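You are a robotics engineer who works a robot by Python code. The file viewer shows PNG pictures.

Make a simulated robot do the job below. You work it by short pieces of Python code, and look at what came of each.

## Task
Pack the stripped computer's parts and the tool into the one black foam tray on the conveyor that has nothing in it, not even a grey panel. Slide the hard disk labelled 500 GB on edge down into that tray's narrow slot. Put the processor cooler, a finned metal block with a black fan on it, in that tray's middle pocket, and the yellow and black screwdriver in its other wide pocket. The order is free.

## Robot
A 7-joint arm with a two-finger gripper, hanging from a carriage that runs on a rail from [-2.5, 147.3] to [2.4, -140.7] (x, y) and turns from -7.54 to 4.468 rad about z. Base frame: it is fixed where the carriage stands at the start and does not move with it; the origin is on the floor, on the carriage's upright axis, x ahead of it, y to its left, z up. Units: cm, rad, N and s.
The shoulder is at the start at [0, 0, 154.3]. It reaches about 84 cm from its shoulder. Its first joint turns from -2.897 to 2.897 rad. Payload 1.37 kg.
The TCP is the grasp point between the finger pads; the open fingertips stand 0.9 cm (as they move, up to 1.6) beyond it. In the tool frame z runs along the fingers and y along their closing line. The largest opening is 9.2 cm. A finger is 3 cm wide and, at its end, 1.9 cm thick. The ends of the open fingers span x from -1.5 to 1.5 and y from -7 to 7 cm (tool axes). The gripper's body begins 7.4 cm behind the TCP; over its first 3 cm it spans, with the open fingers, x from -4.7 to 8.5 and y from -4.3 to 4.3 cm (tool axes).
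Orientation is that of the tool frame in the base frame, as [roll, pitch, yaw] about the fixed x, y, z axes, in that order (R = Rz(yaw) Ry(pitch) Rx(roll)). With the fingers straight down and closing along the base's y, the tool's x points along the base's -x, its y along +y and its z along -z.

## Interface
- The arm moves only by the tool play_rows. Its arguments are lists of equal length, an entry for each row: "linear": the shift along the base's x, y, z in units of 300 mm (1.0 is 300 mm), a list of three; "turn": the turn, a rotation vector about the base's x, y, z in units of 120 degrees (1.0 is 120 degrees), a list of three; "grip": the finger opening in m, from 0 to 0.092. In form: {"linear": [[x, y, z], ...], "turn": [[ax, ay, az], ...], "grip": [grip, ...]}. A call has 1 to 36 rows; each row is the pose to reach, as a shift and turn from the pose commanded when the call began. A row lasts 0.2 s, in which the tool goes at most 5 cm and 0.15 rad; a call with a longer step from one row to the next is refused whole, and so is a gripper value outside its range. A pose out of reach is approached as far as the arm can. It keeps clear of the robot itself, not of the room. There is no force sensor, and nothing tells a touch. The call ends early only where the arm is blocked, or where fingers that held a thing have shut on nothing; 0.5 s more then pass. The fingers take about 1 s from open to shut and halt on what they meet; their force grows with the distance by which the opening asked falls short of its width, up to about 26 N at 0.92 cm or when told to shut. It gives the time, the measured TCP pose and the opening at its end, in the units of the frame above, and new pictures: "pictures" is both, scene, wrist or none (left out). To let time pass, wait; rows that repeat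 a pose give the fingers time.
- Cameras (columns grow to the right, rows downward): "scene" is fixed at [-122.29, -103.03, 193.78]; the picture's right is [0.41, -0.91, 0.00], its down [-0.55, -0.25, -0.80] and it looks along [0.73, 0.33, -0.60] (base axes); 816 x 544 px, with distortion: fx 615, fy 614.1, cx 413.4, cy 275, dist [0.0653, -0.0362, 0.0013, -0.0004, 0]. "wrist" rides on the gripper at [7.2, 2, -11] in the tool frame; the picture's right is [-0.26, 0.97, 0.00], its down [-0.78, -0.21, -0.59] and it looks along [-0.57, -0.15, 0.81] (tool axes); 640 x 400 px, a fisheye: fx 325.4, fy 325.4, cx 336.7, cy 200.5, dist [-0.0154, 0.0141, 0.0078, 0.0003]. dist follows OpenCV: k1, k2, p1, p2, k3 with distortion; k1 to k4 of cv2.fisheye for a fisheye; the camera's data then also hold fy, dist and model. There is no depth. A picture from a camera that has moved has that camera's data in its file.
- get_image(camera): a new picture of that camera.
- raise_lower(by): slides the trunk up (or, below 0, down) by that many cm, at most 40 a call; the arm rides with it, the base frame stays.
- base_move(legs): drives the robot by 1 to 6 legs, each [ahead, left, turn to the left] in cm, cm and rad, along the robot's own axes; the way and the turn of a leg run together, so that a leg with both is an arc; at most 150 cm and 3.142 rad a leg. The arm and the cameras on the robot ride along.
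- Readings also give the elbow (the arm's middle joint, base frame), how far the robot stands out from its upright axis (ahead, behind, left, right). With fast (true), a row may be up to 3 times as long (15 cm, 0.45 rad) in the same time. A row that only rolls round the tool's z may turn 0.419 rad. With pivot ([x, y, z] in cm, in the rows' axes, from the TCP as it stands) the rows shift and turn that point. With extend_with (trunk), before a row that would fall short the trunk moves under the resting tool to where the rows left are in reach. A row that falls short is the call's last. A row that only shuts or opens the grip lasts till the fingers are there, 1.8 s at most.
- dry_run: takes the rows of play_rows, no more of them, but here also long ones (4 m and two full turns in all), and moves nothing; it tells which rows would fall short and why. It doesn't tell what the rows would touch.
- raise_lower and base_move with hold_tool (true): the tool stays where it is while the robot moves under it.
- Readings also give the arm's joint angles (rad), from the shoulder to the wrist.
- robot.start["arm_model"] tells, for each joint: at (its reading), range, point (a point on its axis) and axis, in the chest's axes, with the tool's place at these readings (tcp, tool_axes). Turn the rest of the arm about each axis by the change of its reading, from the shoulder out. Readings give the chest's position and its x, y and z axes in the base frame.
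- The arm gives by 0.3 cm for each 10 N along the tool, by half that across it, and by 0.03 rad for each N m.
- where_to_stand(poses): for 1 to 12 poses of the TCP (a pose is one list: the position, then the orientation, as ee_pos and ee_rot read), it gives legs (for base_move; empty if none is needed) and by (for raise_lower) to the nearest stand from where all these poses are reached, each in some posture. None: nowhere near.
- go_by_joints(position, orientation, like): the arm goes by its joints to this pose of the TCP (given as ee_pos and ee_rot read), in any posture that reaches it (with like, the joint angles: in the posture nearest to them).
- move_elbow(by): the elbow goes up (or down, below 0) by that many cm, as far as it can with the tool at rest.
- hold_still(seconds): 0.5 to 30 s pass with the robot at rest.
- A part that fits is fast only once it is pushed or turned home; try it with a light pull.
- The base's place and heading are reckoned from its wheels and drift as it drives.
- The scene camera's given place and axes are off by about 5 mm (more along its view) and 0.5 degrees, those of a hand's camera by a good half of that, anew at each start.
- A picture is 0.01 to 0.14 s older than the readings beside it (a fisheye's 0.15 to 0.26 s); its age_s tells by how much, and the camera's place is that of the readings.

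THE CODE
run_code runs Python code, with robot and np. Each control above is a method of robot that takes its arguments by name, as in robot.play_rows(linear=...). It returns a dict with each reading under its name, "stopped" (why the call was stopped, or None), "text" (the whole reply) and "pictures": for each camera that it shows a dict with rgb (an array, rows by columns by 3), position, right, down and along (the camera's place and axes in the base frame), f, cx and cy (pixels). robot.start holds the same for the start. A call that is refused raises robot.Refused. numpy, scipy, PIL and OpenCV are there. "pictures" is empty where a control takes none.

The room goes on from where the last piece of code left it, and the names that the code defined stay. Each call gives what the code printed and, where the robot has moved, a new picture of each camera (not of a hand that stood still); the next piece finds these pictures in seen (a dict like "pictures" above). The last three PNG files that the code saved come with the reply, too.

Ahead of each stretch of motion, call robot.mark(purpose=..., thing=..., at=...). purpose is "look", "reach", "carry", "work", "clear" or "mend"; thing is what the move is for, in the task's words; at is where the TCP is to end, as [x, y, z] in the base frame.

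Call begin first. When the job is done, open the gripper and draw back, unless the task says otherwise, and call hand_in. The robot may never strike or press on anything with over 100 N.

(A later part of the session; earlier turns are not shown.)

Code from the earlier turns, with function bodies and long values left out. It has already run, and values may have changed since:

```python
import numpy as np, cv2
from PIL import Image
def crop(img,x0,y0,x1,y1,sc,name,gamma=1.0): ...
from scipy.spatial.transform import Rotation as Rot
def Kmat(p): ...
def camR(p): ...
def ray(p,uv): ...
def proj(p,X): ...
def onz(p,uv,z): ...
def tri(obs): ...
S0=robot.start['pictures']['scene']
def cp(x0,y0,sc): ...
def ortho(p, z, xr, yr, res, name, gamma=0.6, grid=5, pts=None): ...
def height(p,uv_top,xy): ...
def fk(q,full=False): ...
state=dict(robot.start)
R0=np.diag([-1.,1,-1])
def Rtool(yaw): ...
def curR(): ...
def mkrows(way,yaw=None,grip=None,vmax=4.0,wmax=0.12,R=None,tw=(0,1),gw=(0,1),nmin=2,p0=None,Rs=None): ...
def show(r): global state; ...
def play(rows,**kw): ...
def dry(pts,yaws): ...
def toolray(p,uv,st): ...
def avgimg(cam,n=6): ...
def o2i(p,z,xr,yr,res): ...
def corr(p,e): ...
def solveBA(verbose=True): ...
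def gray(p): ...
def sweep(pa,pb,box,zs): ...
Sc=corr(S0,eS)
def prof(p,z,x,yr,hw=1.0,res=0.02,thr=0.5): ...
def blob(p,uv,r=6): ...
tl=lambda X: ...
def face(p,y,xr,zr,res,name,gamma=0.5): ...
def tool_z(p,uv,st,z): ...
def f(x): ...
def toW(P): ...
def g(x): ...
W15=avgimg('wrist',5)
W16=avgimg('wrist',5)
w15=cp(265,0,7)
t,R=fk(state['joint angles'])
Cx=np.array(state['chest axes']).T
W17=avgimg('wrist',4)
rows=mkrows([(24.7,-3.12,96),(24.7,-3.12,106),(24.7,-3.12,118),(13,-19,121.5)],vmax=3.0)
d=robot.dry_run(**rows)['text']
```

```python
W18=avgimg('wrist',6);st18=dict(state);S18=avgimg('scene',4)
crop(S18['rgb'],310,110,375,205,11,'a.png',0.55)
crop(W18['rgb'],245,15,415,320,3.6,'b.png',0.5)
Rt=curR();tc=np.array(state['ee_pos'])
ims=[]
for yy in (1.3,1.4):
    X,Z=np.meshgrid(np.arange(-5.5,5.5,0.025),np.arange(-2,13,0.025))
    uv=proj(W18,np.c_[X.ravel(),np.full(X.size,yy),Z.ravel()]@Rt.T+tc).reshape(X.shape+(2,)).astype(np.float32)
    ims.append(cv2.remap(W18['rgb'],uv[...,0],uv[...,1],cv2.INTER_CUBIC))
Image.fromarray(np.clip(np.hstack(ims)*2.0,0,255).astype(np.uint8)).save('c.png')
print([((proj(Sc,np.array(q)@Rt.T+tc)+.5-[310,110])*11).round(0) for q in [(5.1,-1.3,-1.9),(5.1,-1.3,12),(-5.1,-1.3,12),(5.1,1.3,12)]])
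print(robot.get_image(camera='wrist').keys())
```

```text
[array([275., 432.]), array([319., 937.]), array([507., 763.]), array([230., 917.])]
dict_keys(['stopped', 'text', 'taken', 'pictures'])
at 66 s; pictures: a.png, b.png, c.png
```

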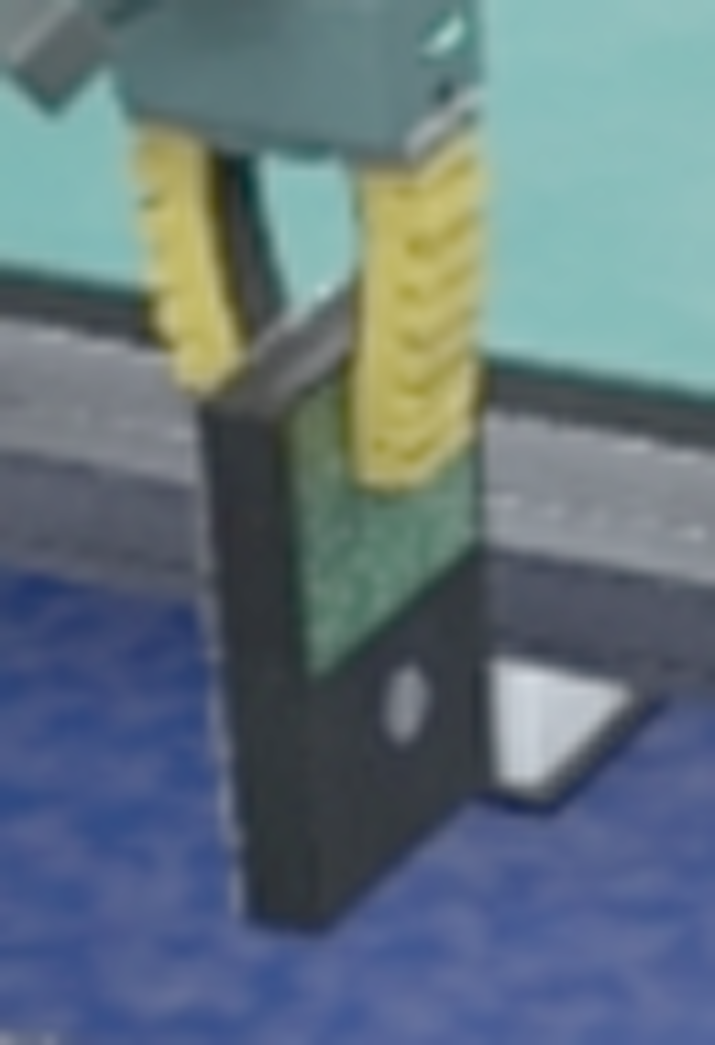

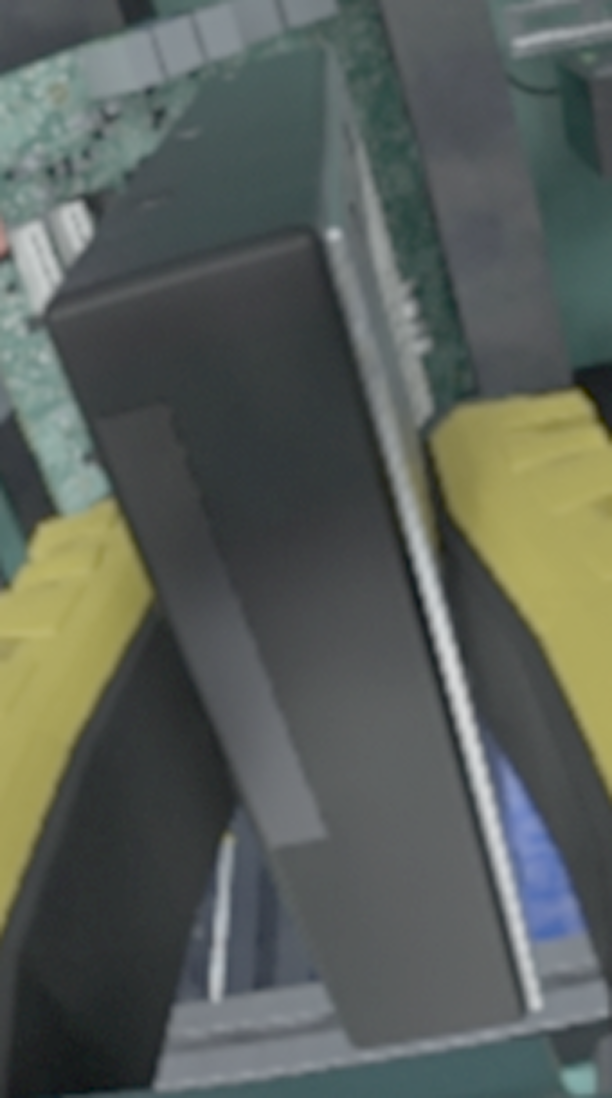

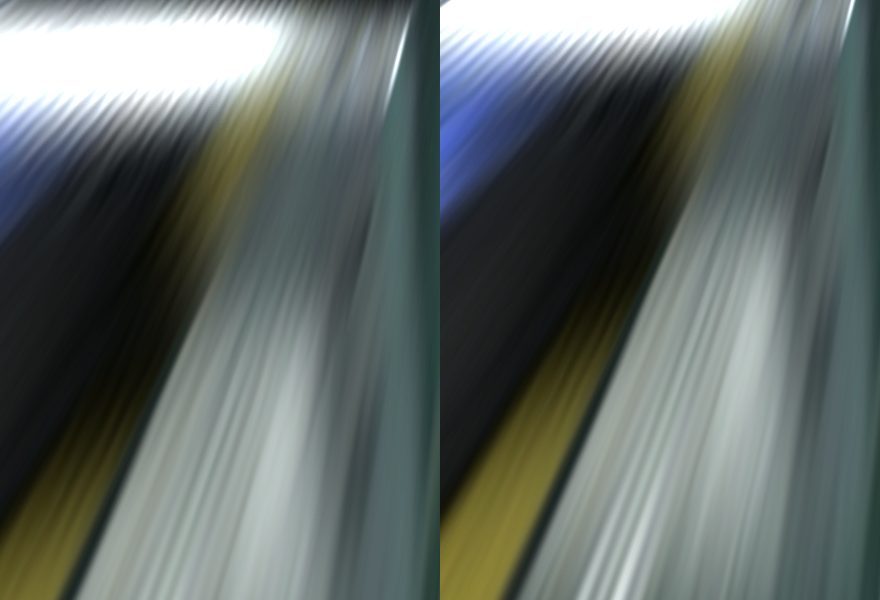

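```python
h=state['robot x, y, heading'][2];dy=-123.0-state['ee_pos'][1];dx=-0.017*dy
r=show(robot.base_move(legs=[[float(dx*np.cos(h)+dy*np.sin(h)),float(-dx*np.sin(h)+dy*np.cos(h)),0]]))
```

```text
{'stopped': None, 'clock': 71.6, 'ee_pos': [14.9, -124.71, 121.35], 'ee_rot': [3.141, 0.002, -3.121], 'opening': 1.44, 'joint angles': [0.695, -0.744, 0.768, 1.99, 0.0, -2.012, -0.681], 'elbow': [-3.28, -102.57, 134.3], 'robot x, y, heading': [1.55, -106.81, 0.035], 'chest position': [1.79, -106.93, 161.27]}
at 72 s; pictures: scene, wrist
```

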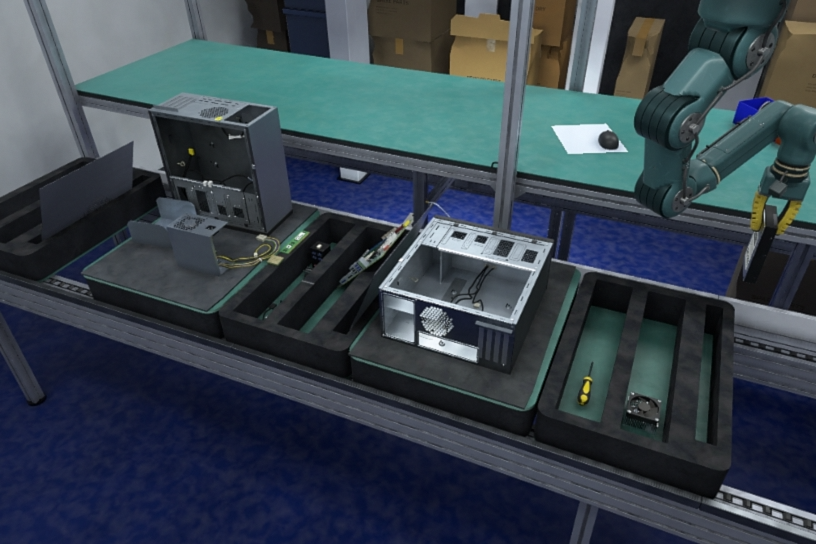

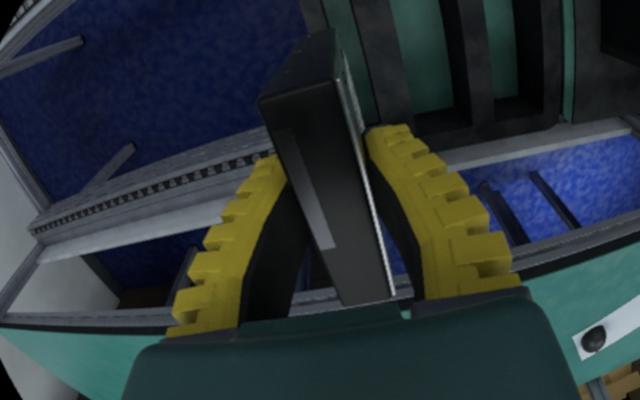

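```python
W19=avgimg('wrist',6);st19=dict(state);S19=avgimg('scene',8);print(W19['position'])
for xx in (11,13,17,21,25): print(xx,prof(W19,84.5,xx,(-130,-100),thr=1.5,hw=.6))
ortho(W19,84.5,(5,40),(-135,-85),0.05,'a.png',grid=2,gamma=0.5)
crop(W19['rgb'],245,15,385,145,8,'b.png',0.5)
crop(S19['rgb'],730,185,810,290,10,'c.png',0.55)
Rt=curR();tc=np.array(state['ee_pos'])
print([((proj(Sc,np.array(q)@Rt.T+tc)+.5-[730,185])*10).round(0) for q in [(5.1,-1.3,-1.9),(5.1,1.3,-1.9),(5.1,-1.3,12),(5.1,1.3,12),(-5.1,1.3,12)]])
```

```text
[   7.54 -122.9   132.44]
11 [(-106.1, -2.2), (-108.9, 6.1), (-116.02, -2.3), (-121.18, -4.0), (-121.5, 4.7), (-125.1, -3.9), (-125.46, 3.2), (-128.34, -2.3)]
13 [(-101.98, -3.8), (-106.06, -4.1), (-108.82, 6.2), (-116.0, -2.1), (-121.14, -3.9), (-121.48, 4.7), (-124.62, -2.3)]
17 [(-101.88, -2.1), (-106.0, -3.3), (-108.78, 5.3), (-115.92, -2.3), (-121.06, -3.4), (-121.4, 4.1), (-123.9, 4.2), (-124.3, -4.0), (-125.8, -2.0)]
21 [(-105.92, -3.4), (-108.74, 4.5), (-121.02, -3.8), (-121.36, 3.0), (-123.84, 5.9), (-124.68, -5.6), (-125.48, 3.2), (-126.3, -5.3)]
25 [(-105.88, -4.2), (-108.68, 4.9), (-120.96, -4.1), (-121.32, 3.0), (-123.74, 6.3), (-124.64, -3.3), (-125.46, 3.5), (-126.24, -5.3)]
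[array([483., 480.]), array([343., 454.]), array([ 261., 1006.]), array([131., 978.]), array([134., 737.])]
at 72 s; pictures: a.png, b.png, c.png
```

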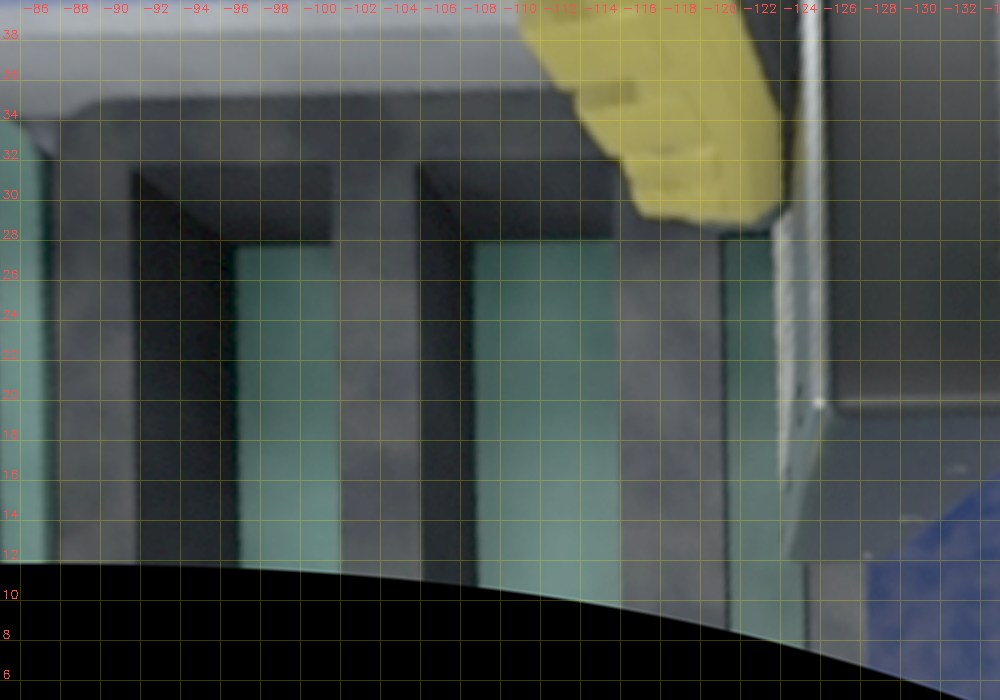

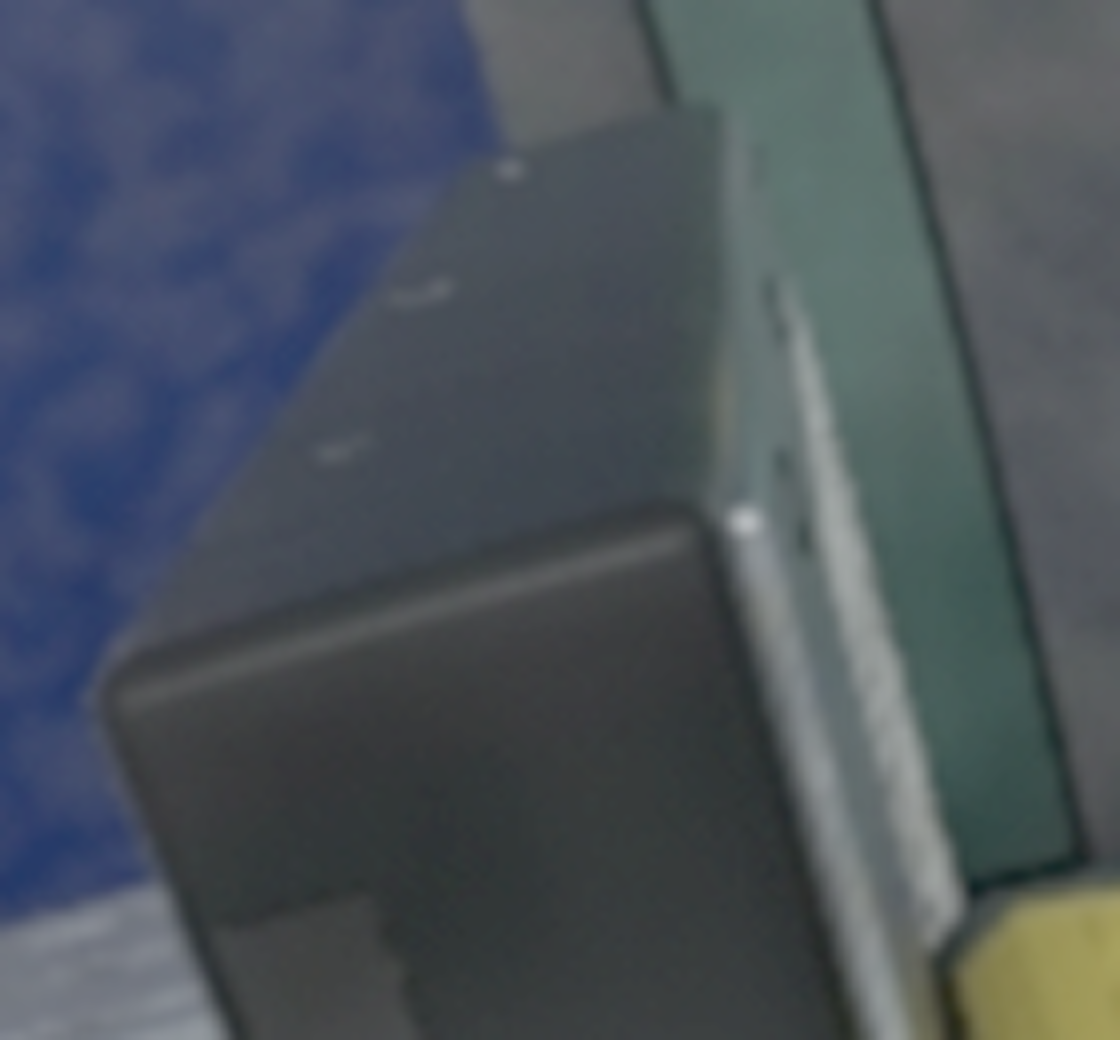

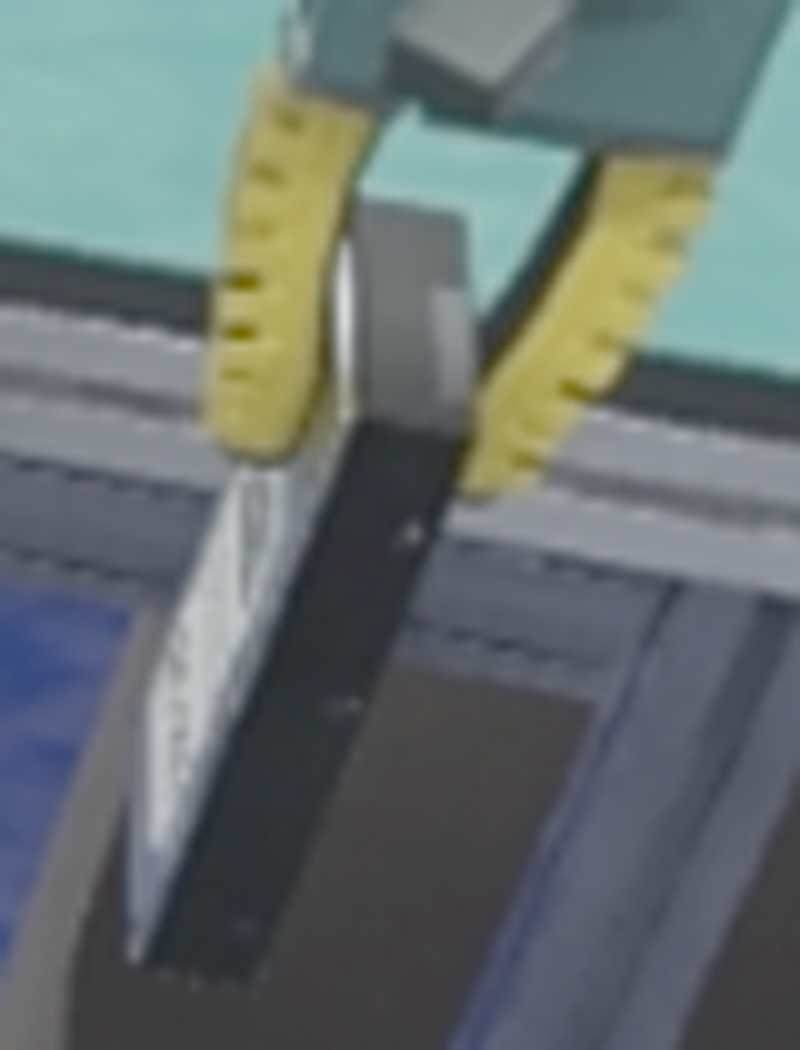

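```python
w19=cp(245,15,8)
bl,br=w19(737,100),w19(462,170)
A=tool_z(W19,bl,state,12);B=tool_z(W19,br,state,12);print('bottom',A,B)
print('top',tool_z(W19,w19(757,520),state,-1.9),tool_z(W19,w19(98,690),state,-1.9),tool_z(W19,(395.5,295),state,-1.9),tool_z(W19,(343,306),state,-1.9))
off=(A[1]+B[1])/2;yt=-123.25-off;print(off,yt)
rows=mkrows([(14.9,yt,111),(14.9,yt,98.5)],vmax=3.2)
r=play(rows)
```

```text
bottom [ 5.2   1.32 12.  ] [ 5.25 -1.12 12.  ]
top [ 4.95  1.38 -1.9 ] [ 5.02 -1.16 -1.9 ] [-5.15  1.41 -1.9 ] [-5.3  -1.17 -1.9 ]
0.10231450275052989 -123.35231450275053
{'stopped': None, 'clock': 73.9, 'ee_pos': [14.89, -123.46, 98.51], 'ee_rot': [3.141, 0.002, -3.123], 'opening': 1.44, 'joint angles': [0.639, -0.564, 0.431, 1.419, 0.0, -1.286, -0.625], 'elbow': [-3.83, -102.97, 132.45], 'robot x, y, heading': [1.55, -106.83, 0.035], 'chest position': [1.8, -106.95, 161.27]}
at 74 s; pictures: scene, wrist
```

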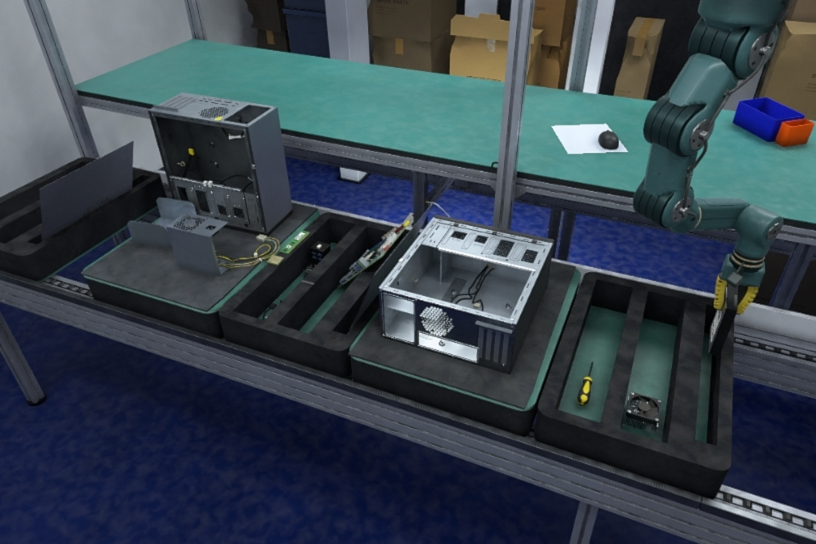

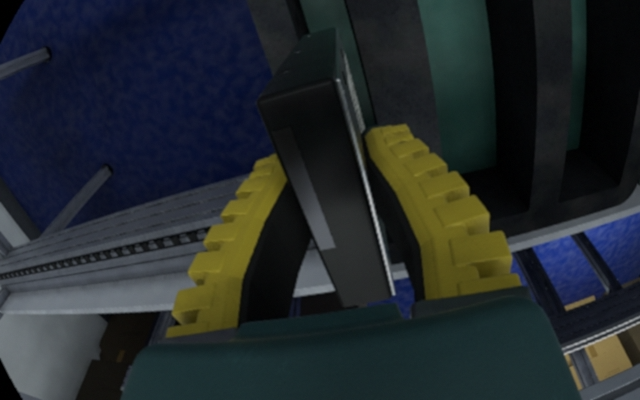

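```python
W20=avgimg('wrist',5);st20=dict(state);print(W20['position'])
for xx in (8.8,12,16,19): print(xx,prof(W20,84.5,xx,(-130,-100),thr=1.5,hw=.4))
print('disk bottom',onz(W20,[bl,br],state['ee_pos'][2]-12))
crop(W20['rgb'],245,0,385,130,8,'a.png',0.5)
```

```text
[   7.7  -121.68  109.55]
8.8 [(-121.08, -3.8), (-121.3, 6.9), (-124.38, -7.7), (-125.34, 4.7), (-128.18, -3.8)]
12 [(-100.26, 8.0), (-102.04, -3.0), (-106.1, -6.1), (-110.42, 9.9), (-115.92, -3.6), (-121.02, -3.9), (-121.24, 6.2), (-122.12, 2.5), (-122.34, -2.2), (-122.86, -3.6), (-128.12, -3.5)]
16 [(-100.16, 7.1), (-101.96, -1.6), (-106.02, -5.0), (-110.36, 8.0), (-115.86, -2.6), (-120.96, -4.4), (-121.2, 5.3), (-122.08, 9.2), (-122.56, -7.2), (-122.98, 5.4), (-123.42, -8.2)]
19 [(-100.16, 5.1), (-105.98, -5.9), (-110.32, 7.2), (-118.52, 2.7), (-121.68, -2.6), (-122.06, 2.9), (-122.54, -1.9), (-122.94, 7.9), (-123.34, -11.1), (-128.04, 2.1), (-129.76, -2.9)]
disk bottom [[   9.89 -122.23   86.51]
 [   9.89 -124.66   86.51]]
at 74 s; pictures: a.png
```

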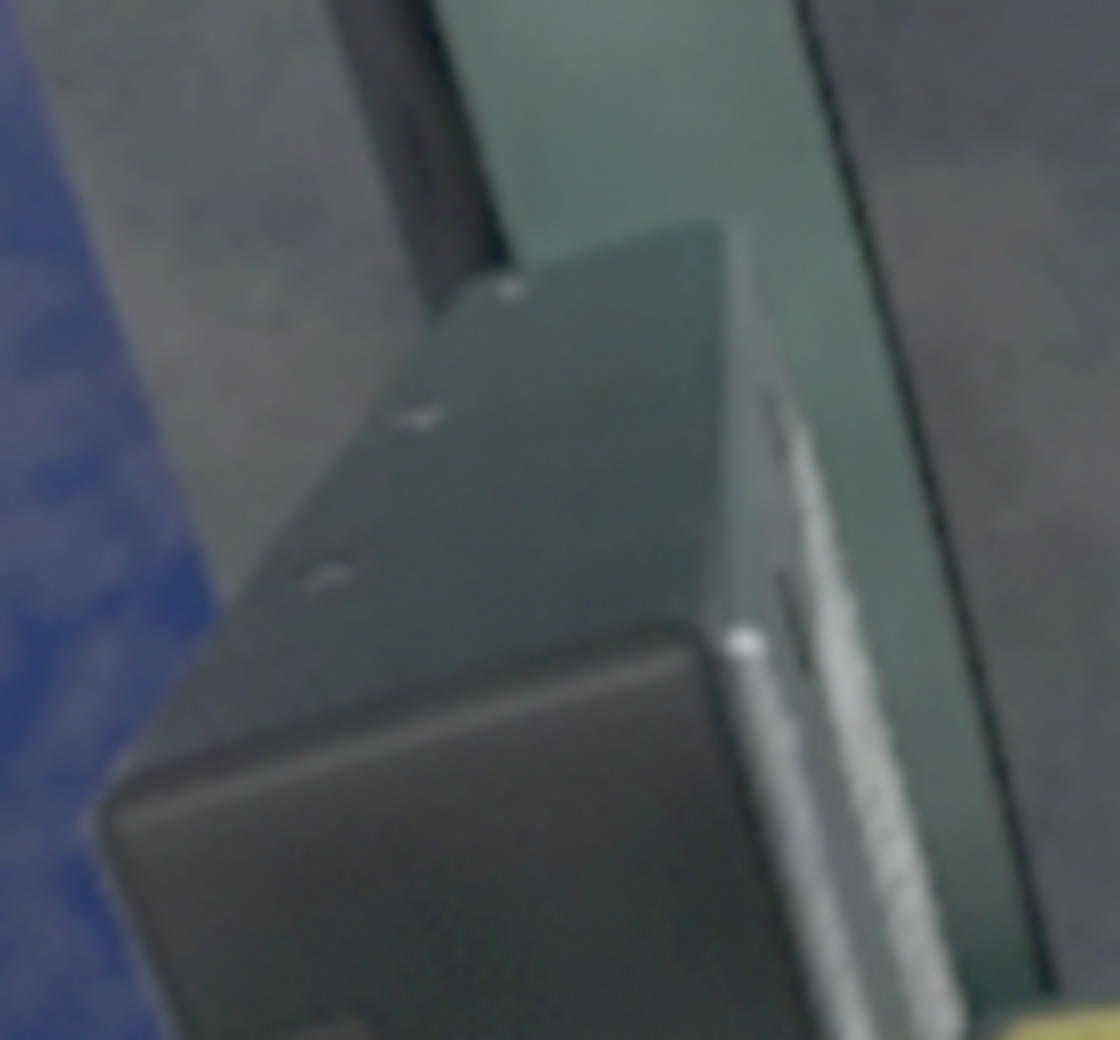

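```python
robot.mark(purpose="carry",thing="hard disk labelled 500 GB",at=[14.9,-123.25,86.3])
z0=state['ee_pos'][2];zsq=[97.9,96.5,94.6,92.6,90.6,88.8,87.5,86.7,86.3]
rows=dict(linear=[[0,0.21/30,(z-z0)/30] for z in zsq],turn=[[0,0,0]]*len(zsq),grip=[0.0]*len(zsq))
d=robot.dry_run(**rows)['text'];print(d)
if d.startswith('every'): r=play(rows)
W21=avgimg('wrist',4);print(W21['position'])
for xx in (8.6,10,12): print(xx,prof(W21,84.5,xx,(-130,-100),thr=1.5,hw=.3))
crop(W21['rgb'],245,0,385,130,8,'a.png',0.5)
```

```text
every row is in reach
{'stopped': None, 'clock': 76.1, 'ee_pos': [14.89, -123.4, 86.72], 'ee_rot': [3.141, 0.002, -3.121], 'opening': 1.9, 'joint angles': [0.637, -0.195, 0.161, 0.908, 0.0, -0.871, -0.623], 'elbow': [2.03, -106.7, 130.37], 'robot x, y, heading': [1.55, -106.83, 0.035], 'chest position': [1.79, -106.96, 161.3]}
[   7.66 -121.43   97.88]
8.6 [(-106.14, 1.9), (-120.98, -6.6), (-121.2, 9.1), (-123.68, -10.6), (-125.28, 6.3), (-128.12, -4.0)]
10 [(-106.06, 7.0), (-112.48, 11.5), (-115.8, -5.9), (-120.98, -8.1), (-121.18, 6.3), (-121.66, 3.1), (-121.88, 3.0), (-122.1, -4.5), (-124.4, -2.7), (-125.26, 5.8), (-128.08, -3.7), (-128.78, -1.6)]
12 [(-105.76, 9.7), (-105.98, -2.4), (-112.46, 10.6), (-115.76, -4.7), (-120.94, -6.9), (-121.14, 5.8), (-121.62, 8.6), (-121.9, -3.9), (-122.14, 6.3), (-122.38, -12.0), (-125.98, 3.1), (-128.04, -3.5)]
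at 76 s; pictures: scene, wrist, a.png
```

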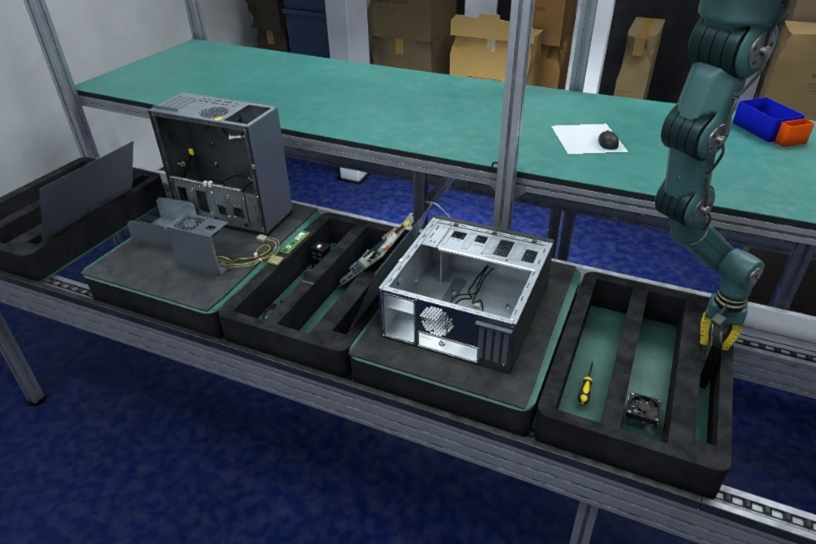

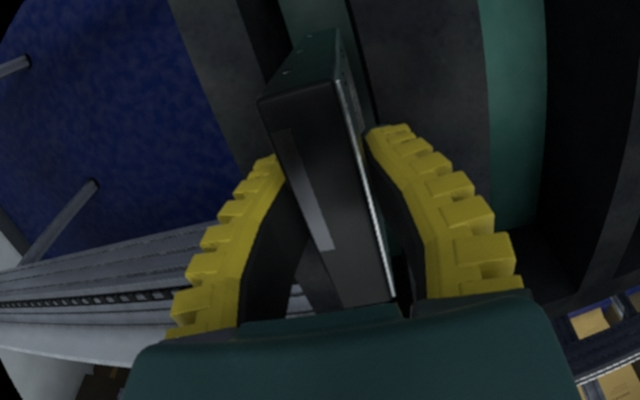

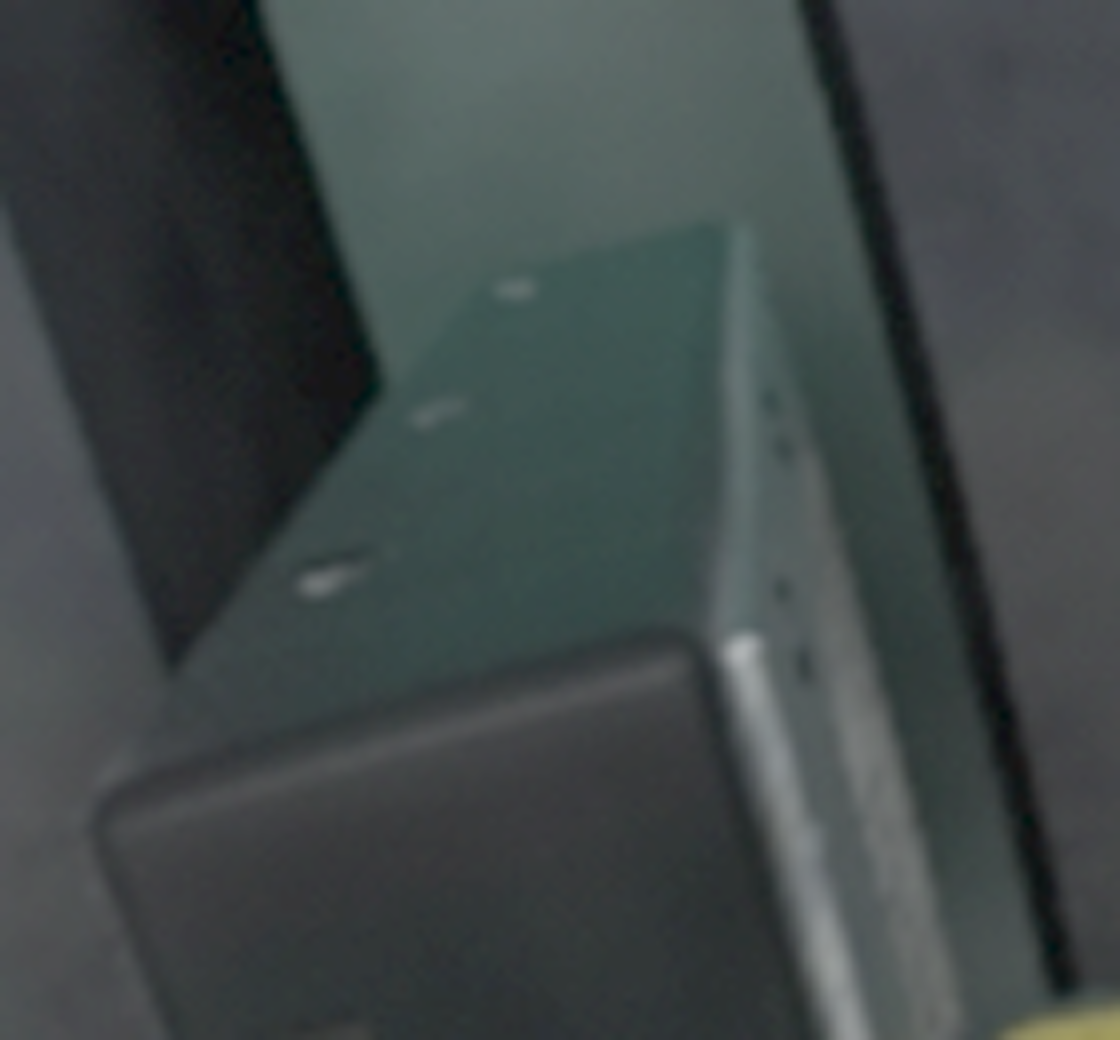

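```python
robot.mark(purpose="clear",thing="hard disk labelled 500 GB",at=[14,-118,107])
r=play(dict(linear=[[0,0,0]],turn=[[0,0,0]],grip=[0.065]))
assert r['opening']>6
rows=mkrows([(14.9,-123.4,94),(14.9,-123.4,100),(15.5,-118.5,107)],grip=9.2,vmax=3.5,gw=(0.2,0.9))
d=robot.dry_run(**rows)['text'];print(d)
if d.startswith('every'): r=play(rows)
W22=avgimg('wrist',6);S22=avgimg('scene',6)
crop(S22['rgb'],530,250,770,500,4,'a.png',0.6)
crop(W22['rgb'],200,0,380,190,5.5,'b.png',0.5)
df=np.abs(cv2.GaussianBlur(S22['rgb'].astype(np.float32),(0,0),1)-cv2.GaussianBlur(S0['rgb'].astype(np.float32),(0,0),1)).max(2)
Image.fromarray(np.clip(df*6,0,255).astype(np.uint8)).resize((1224,816)).save('c.png')
```

```text
{'stopped': None, 'clock': 76.9, 'ee_pos': [14.9, -123.2, 86.21], 'ee_rot': [3.141, 0.002, -3.121], 'opening': 6.52, 'joint angles': [0.632, -0.182, 0.15, 0.885, 0.0, -0.853, -0.62], 'elbow': [2.31, -107.01, 130.25], 'robot x, y, heading': [1.55, -106.83, 0.035], 'chest position': [1.81, -106.96, 161.27]}
every row is in reach
{'stopped': None, 'clock': 79.2, 'ee_pos': [15.41, -118.47, 107.03], 'ee_rot': [-3.138, 0.001, -3.121], 'opening': 9.14, 'joint angles': [0.387, -0.836, 0.579, 1.758, -0.002, -1.497, -0.375], 'elbow': [-9.72, -102.57, 134.87], 'robot x, y, heading': [1.55, -106.83, 0.035], 'chest position': [1.81, -106.96, 161.27]}
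at 79 s; pictures: scene, wrist, a.png, b.png, c.png
```

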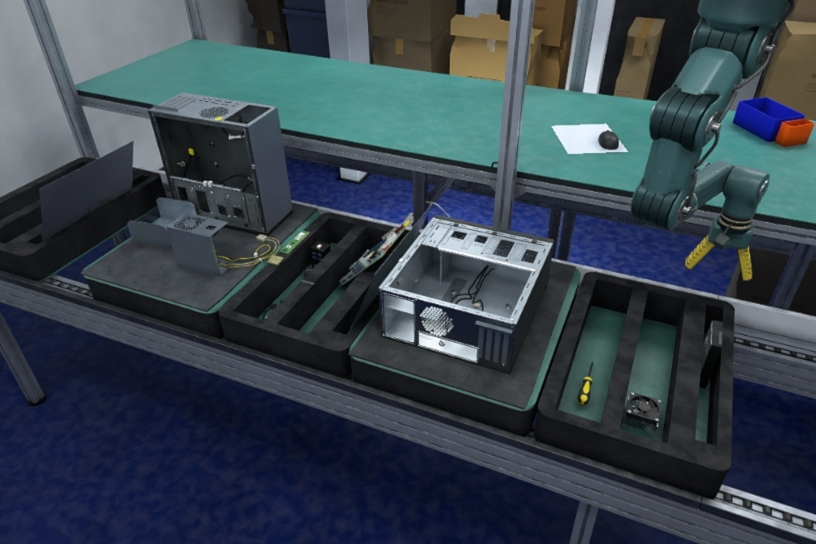

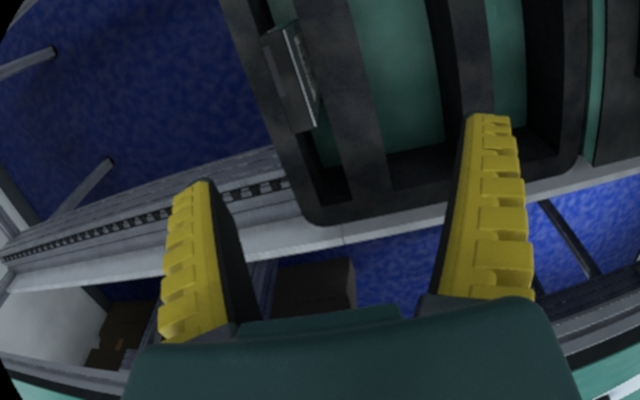

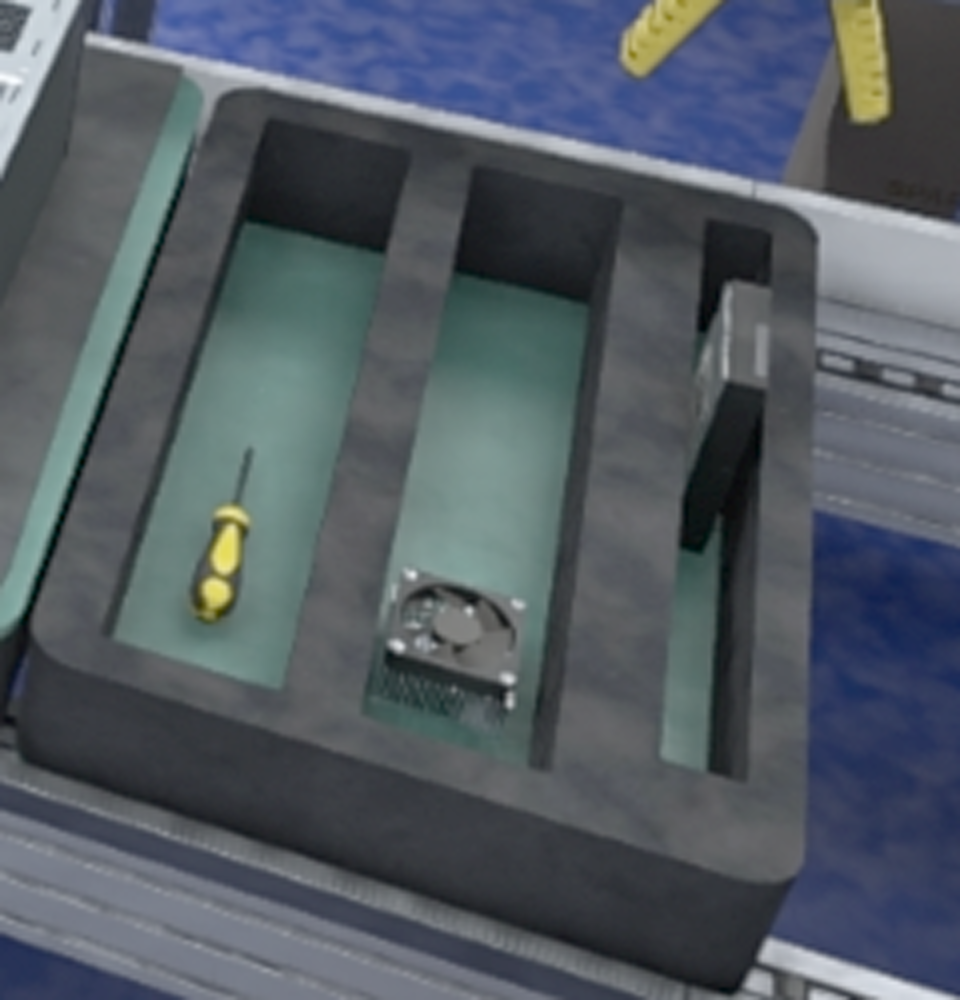

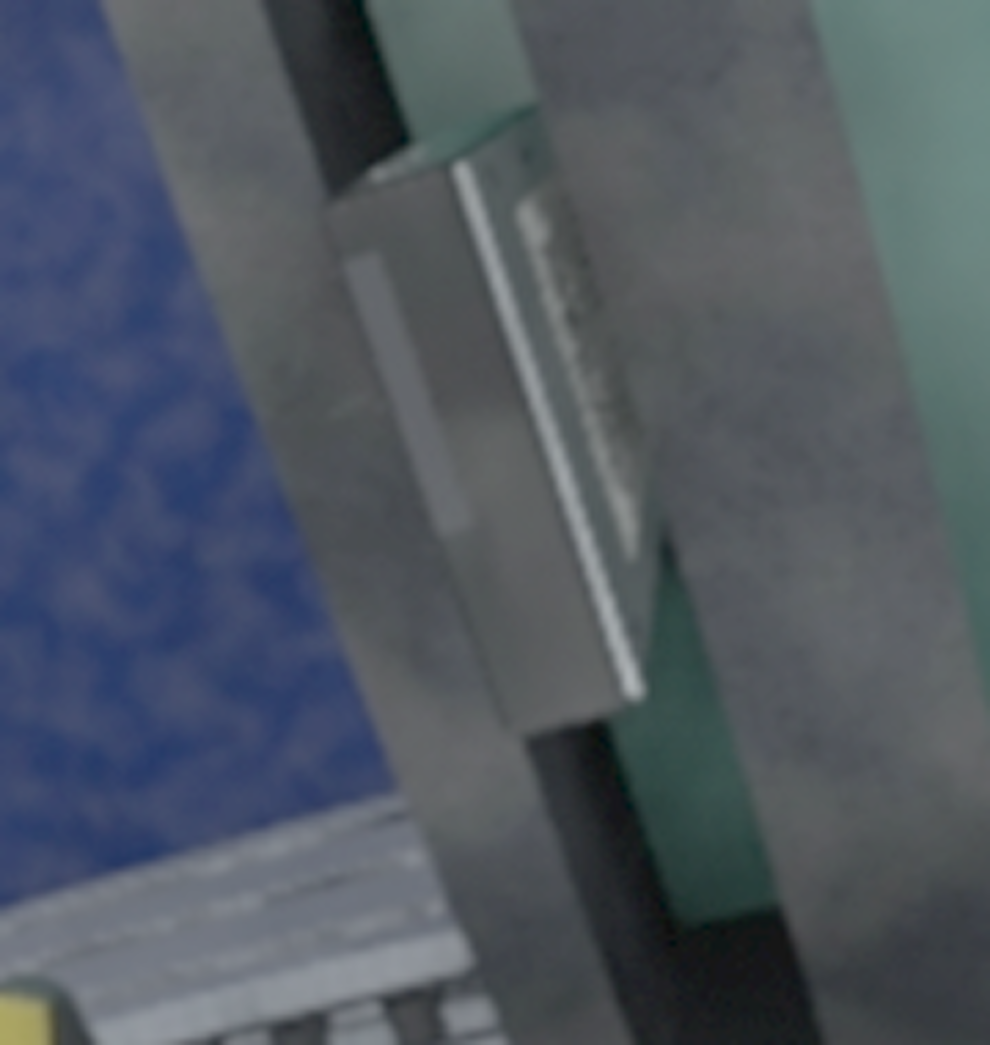

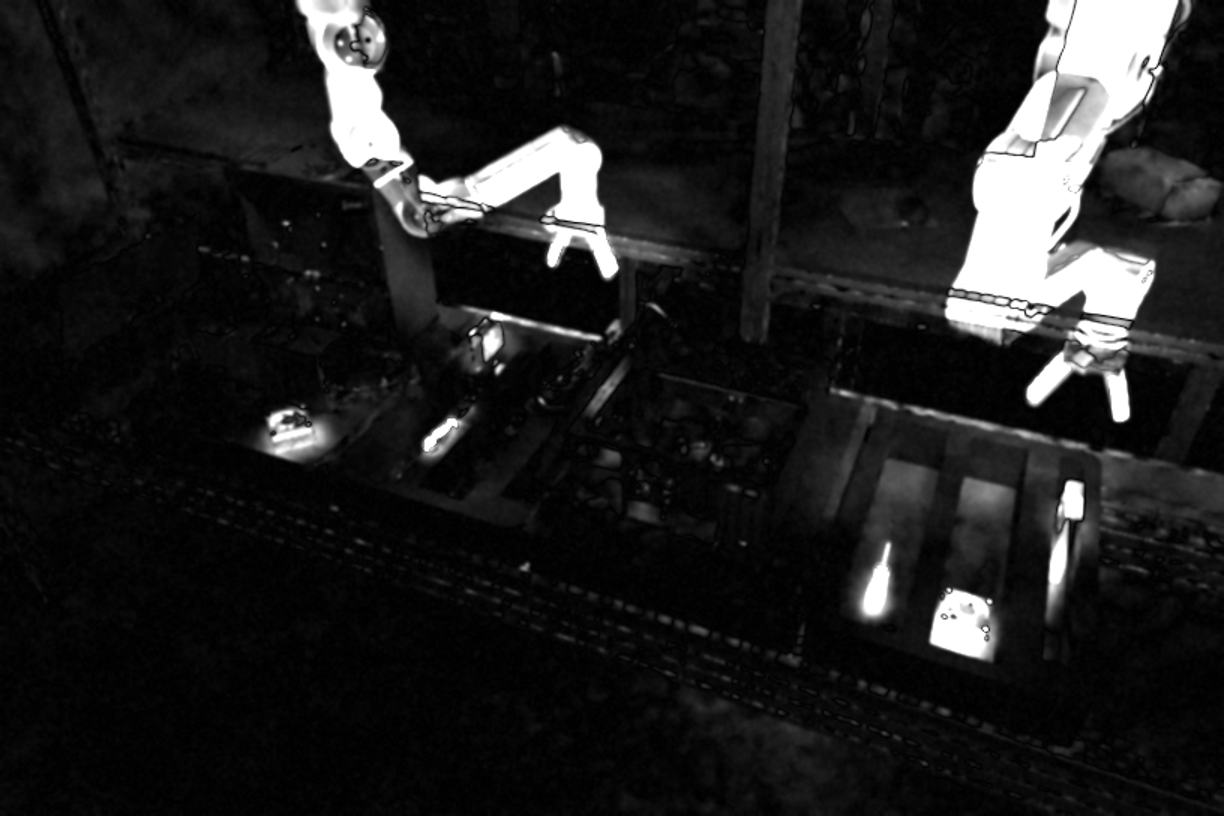

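```python
w22=cp(200,0,5.5)
for z in (88.2,88.5,88.8):
    A=onz(W22,[w22(466,160),w22(645,696),w22(325,205),w22(512,742)],z);print(z,A.round(2).tolist(),np.linalg.norm(A[0]-A[1]))
ps=[robot.get_image(camera='wrist')['pictures']['wrist'] for _ in range(12)]
p=dict(ps[-1]);p['rgb']=np.mean([q['rgb'].astype(np.float32) for q in ps],0)
A=onz(W22,[w22(466,160),w22(645,696)],88.5)
X,Z=np.meshgrid(np.arange(21,9,-0.0125),np.arange(89,78,-0.025));Y=np.interp(X,A[:,0],A[:,1])
uv=proj(p,np.c_[X.ravel(),Y.ravel(),Z.ravel()]).reshape(X.shape+(2,)).astype(np.float32)
g=p['rgb'].mean(2);g=g+2.0*(g-cv2.GaussianBlur(g,(0,0),1.0))
o=cv2.remap(g,uv[...,0],uv[...,1],cv2.INTER_CUBIC)
Image.fromarray(np.clip((o-10)*3.2,0,255).astype(np.uint8)).save('a.png')
```

```text
88.2 [[9.87, -121.98, 88.2], [20.1, -121.75, 88.2], [9.88, -124.47, 88.2], [20.36, -124.38, 88.2]] 10.236495402665307
88.5 [[9.85, -121.93, 88.5], [19.98, -121.7, 88.5], [9.86, -124.4, 88.5], [20.24, -124.31, 88.5]] 10.13440269585681
88.8 [[9.83, -121.88, 88.8], [19.86, -121.65, 88.8], [9.84, -124.32, 88.8], [20.12, -124.23, 88.8]] 10.03230998904831
at 79 s; pictures: a.png
```

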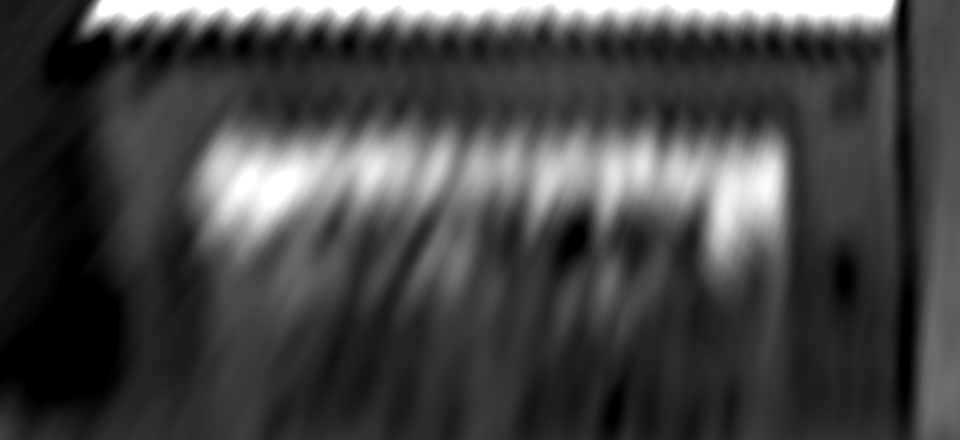

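Request:
hand_in()

```text
Handed in.
```

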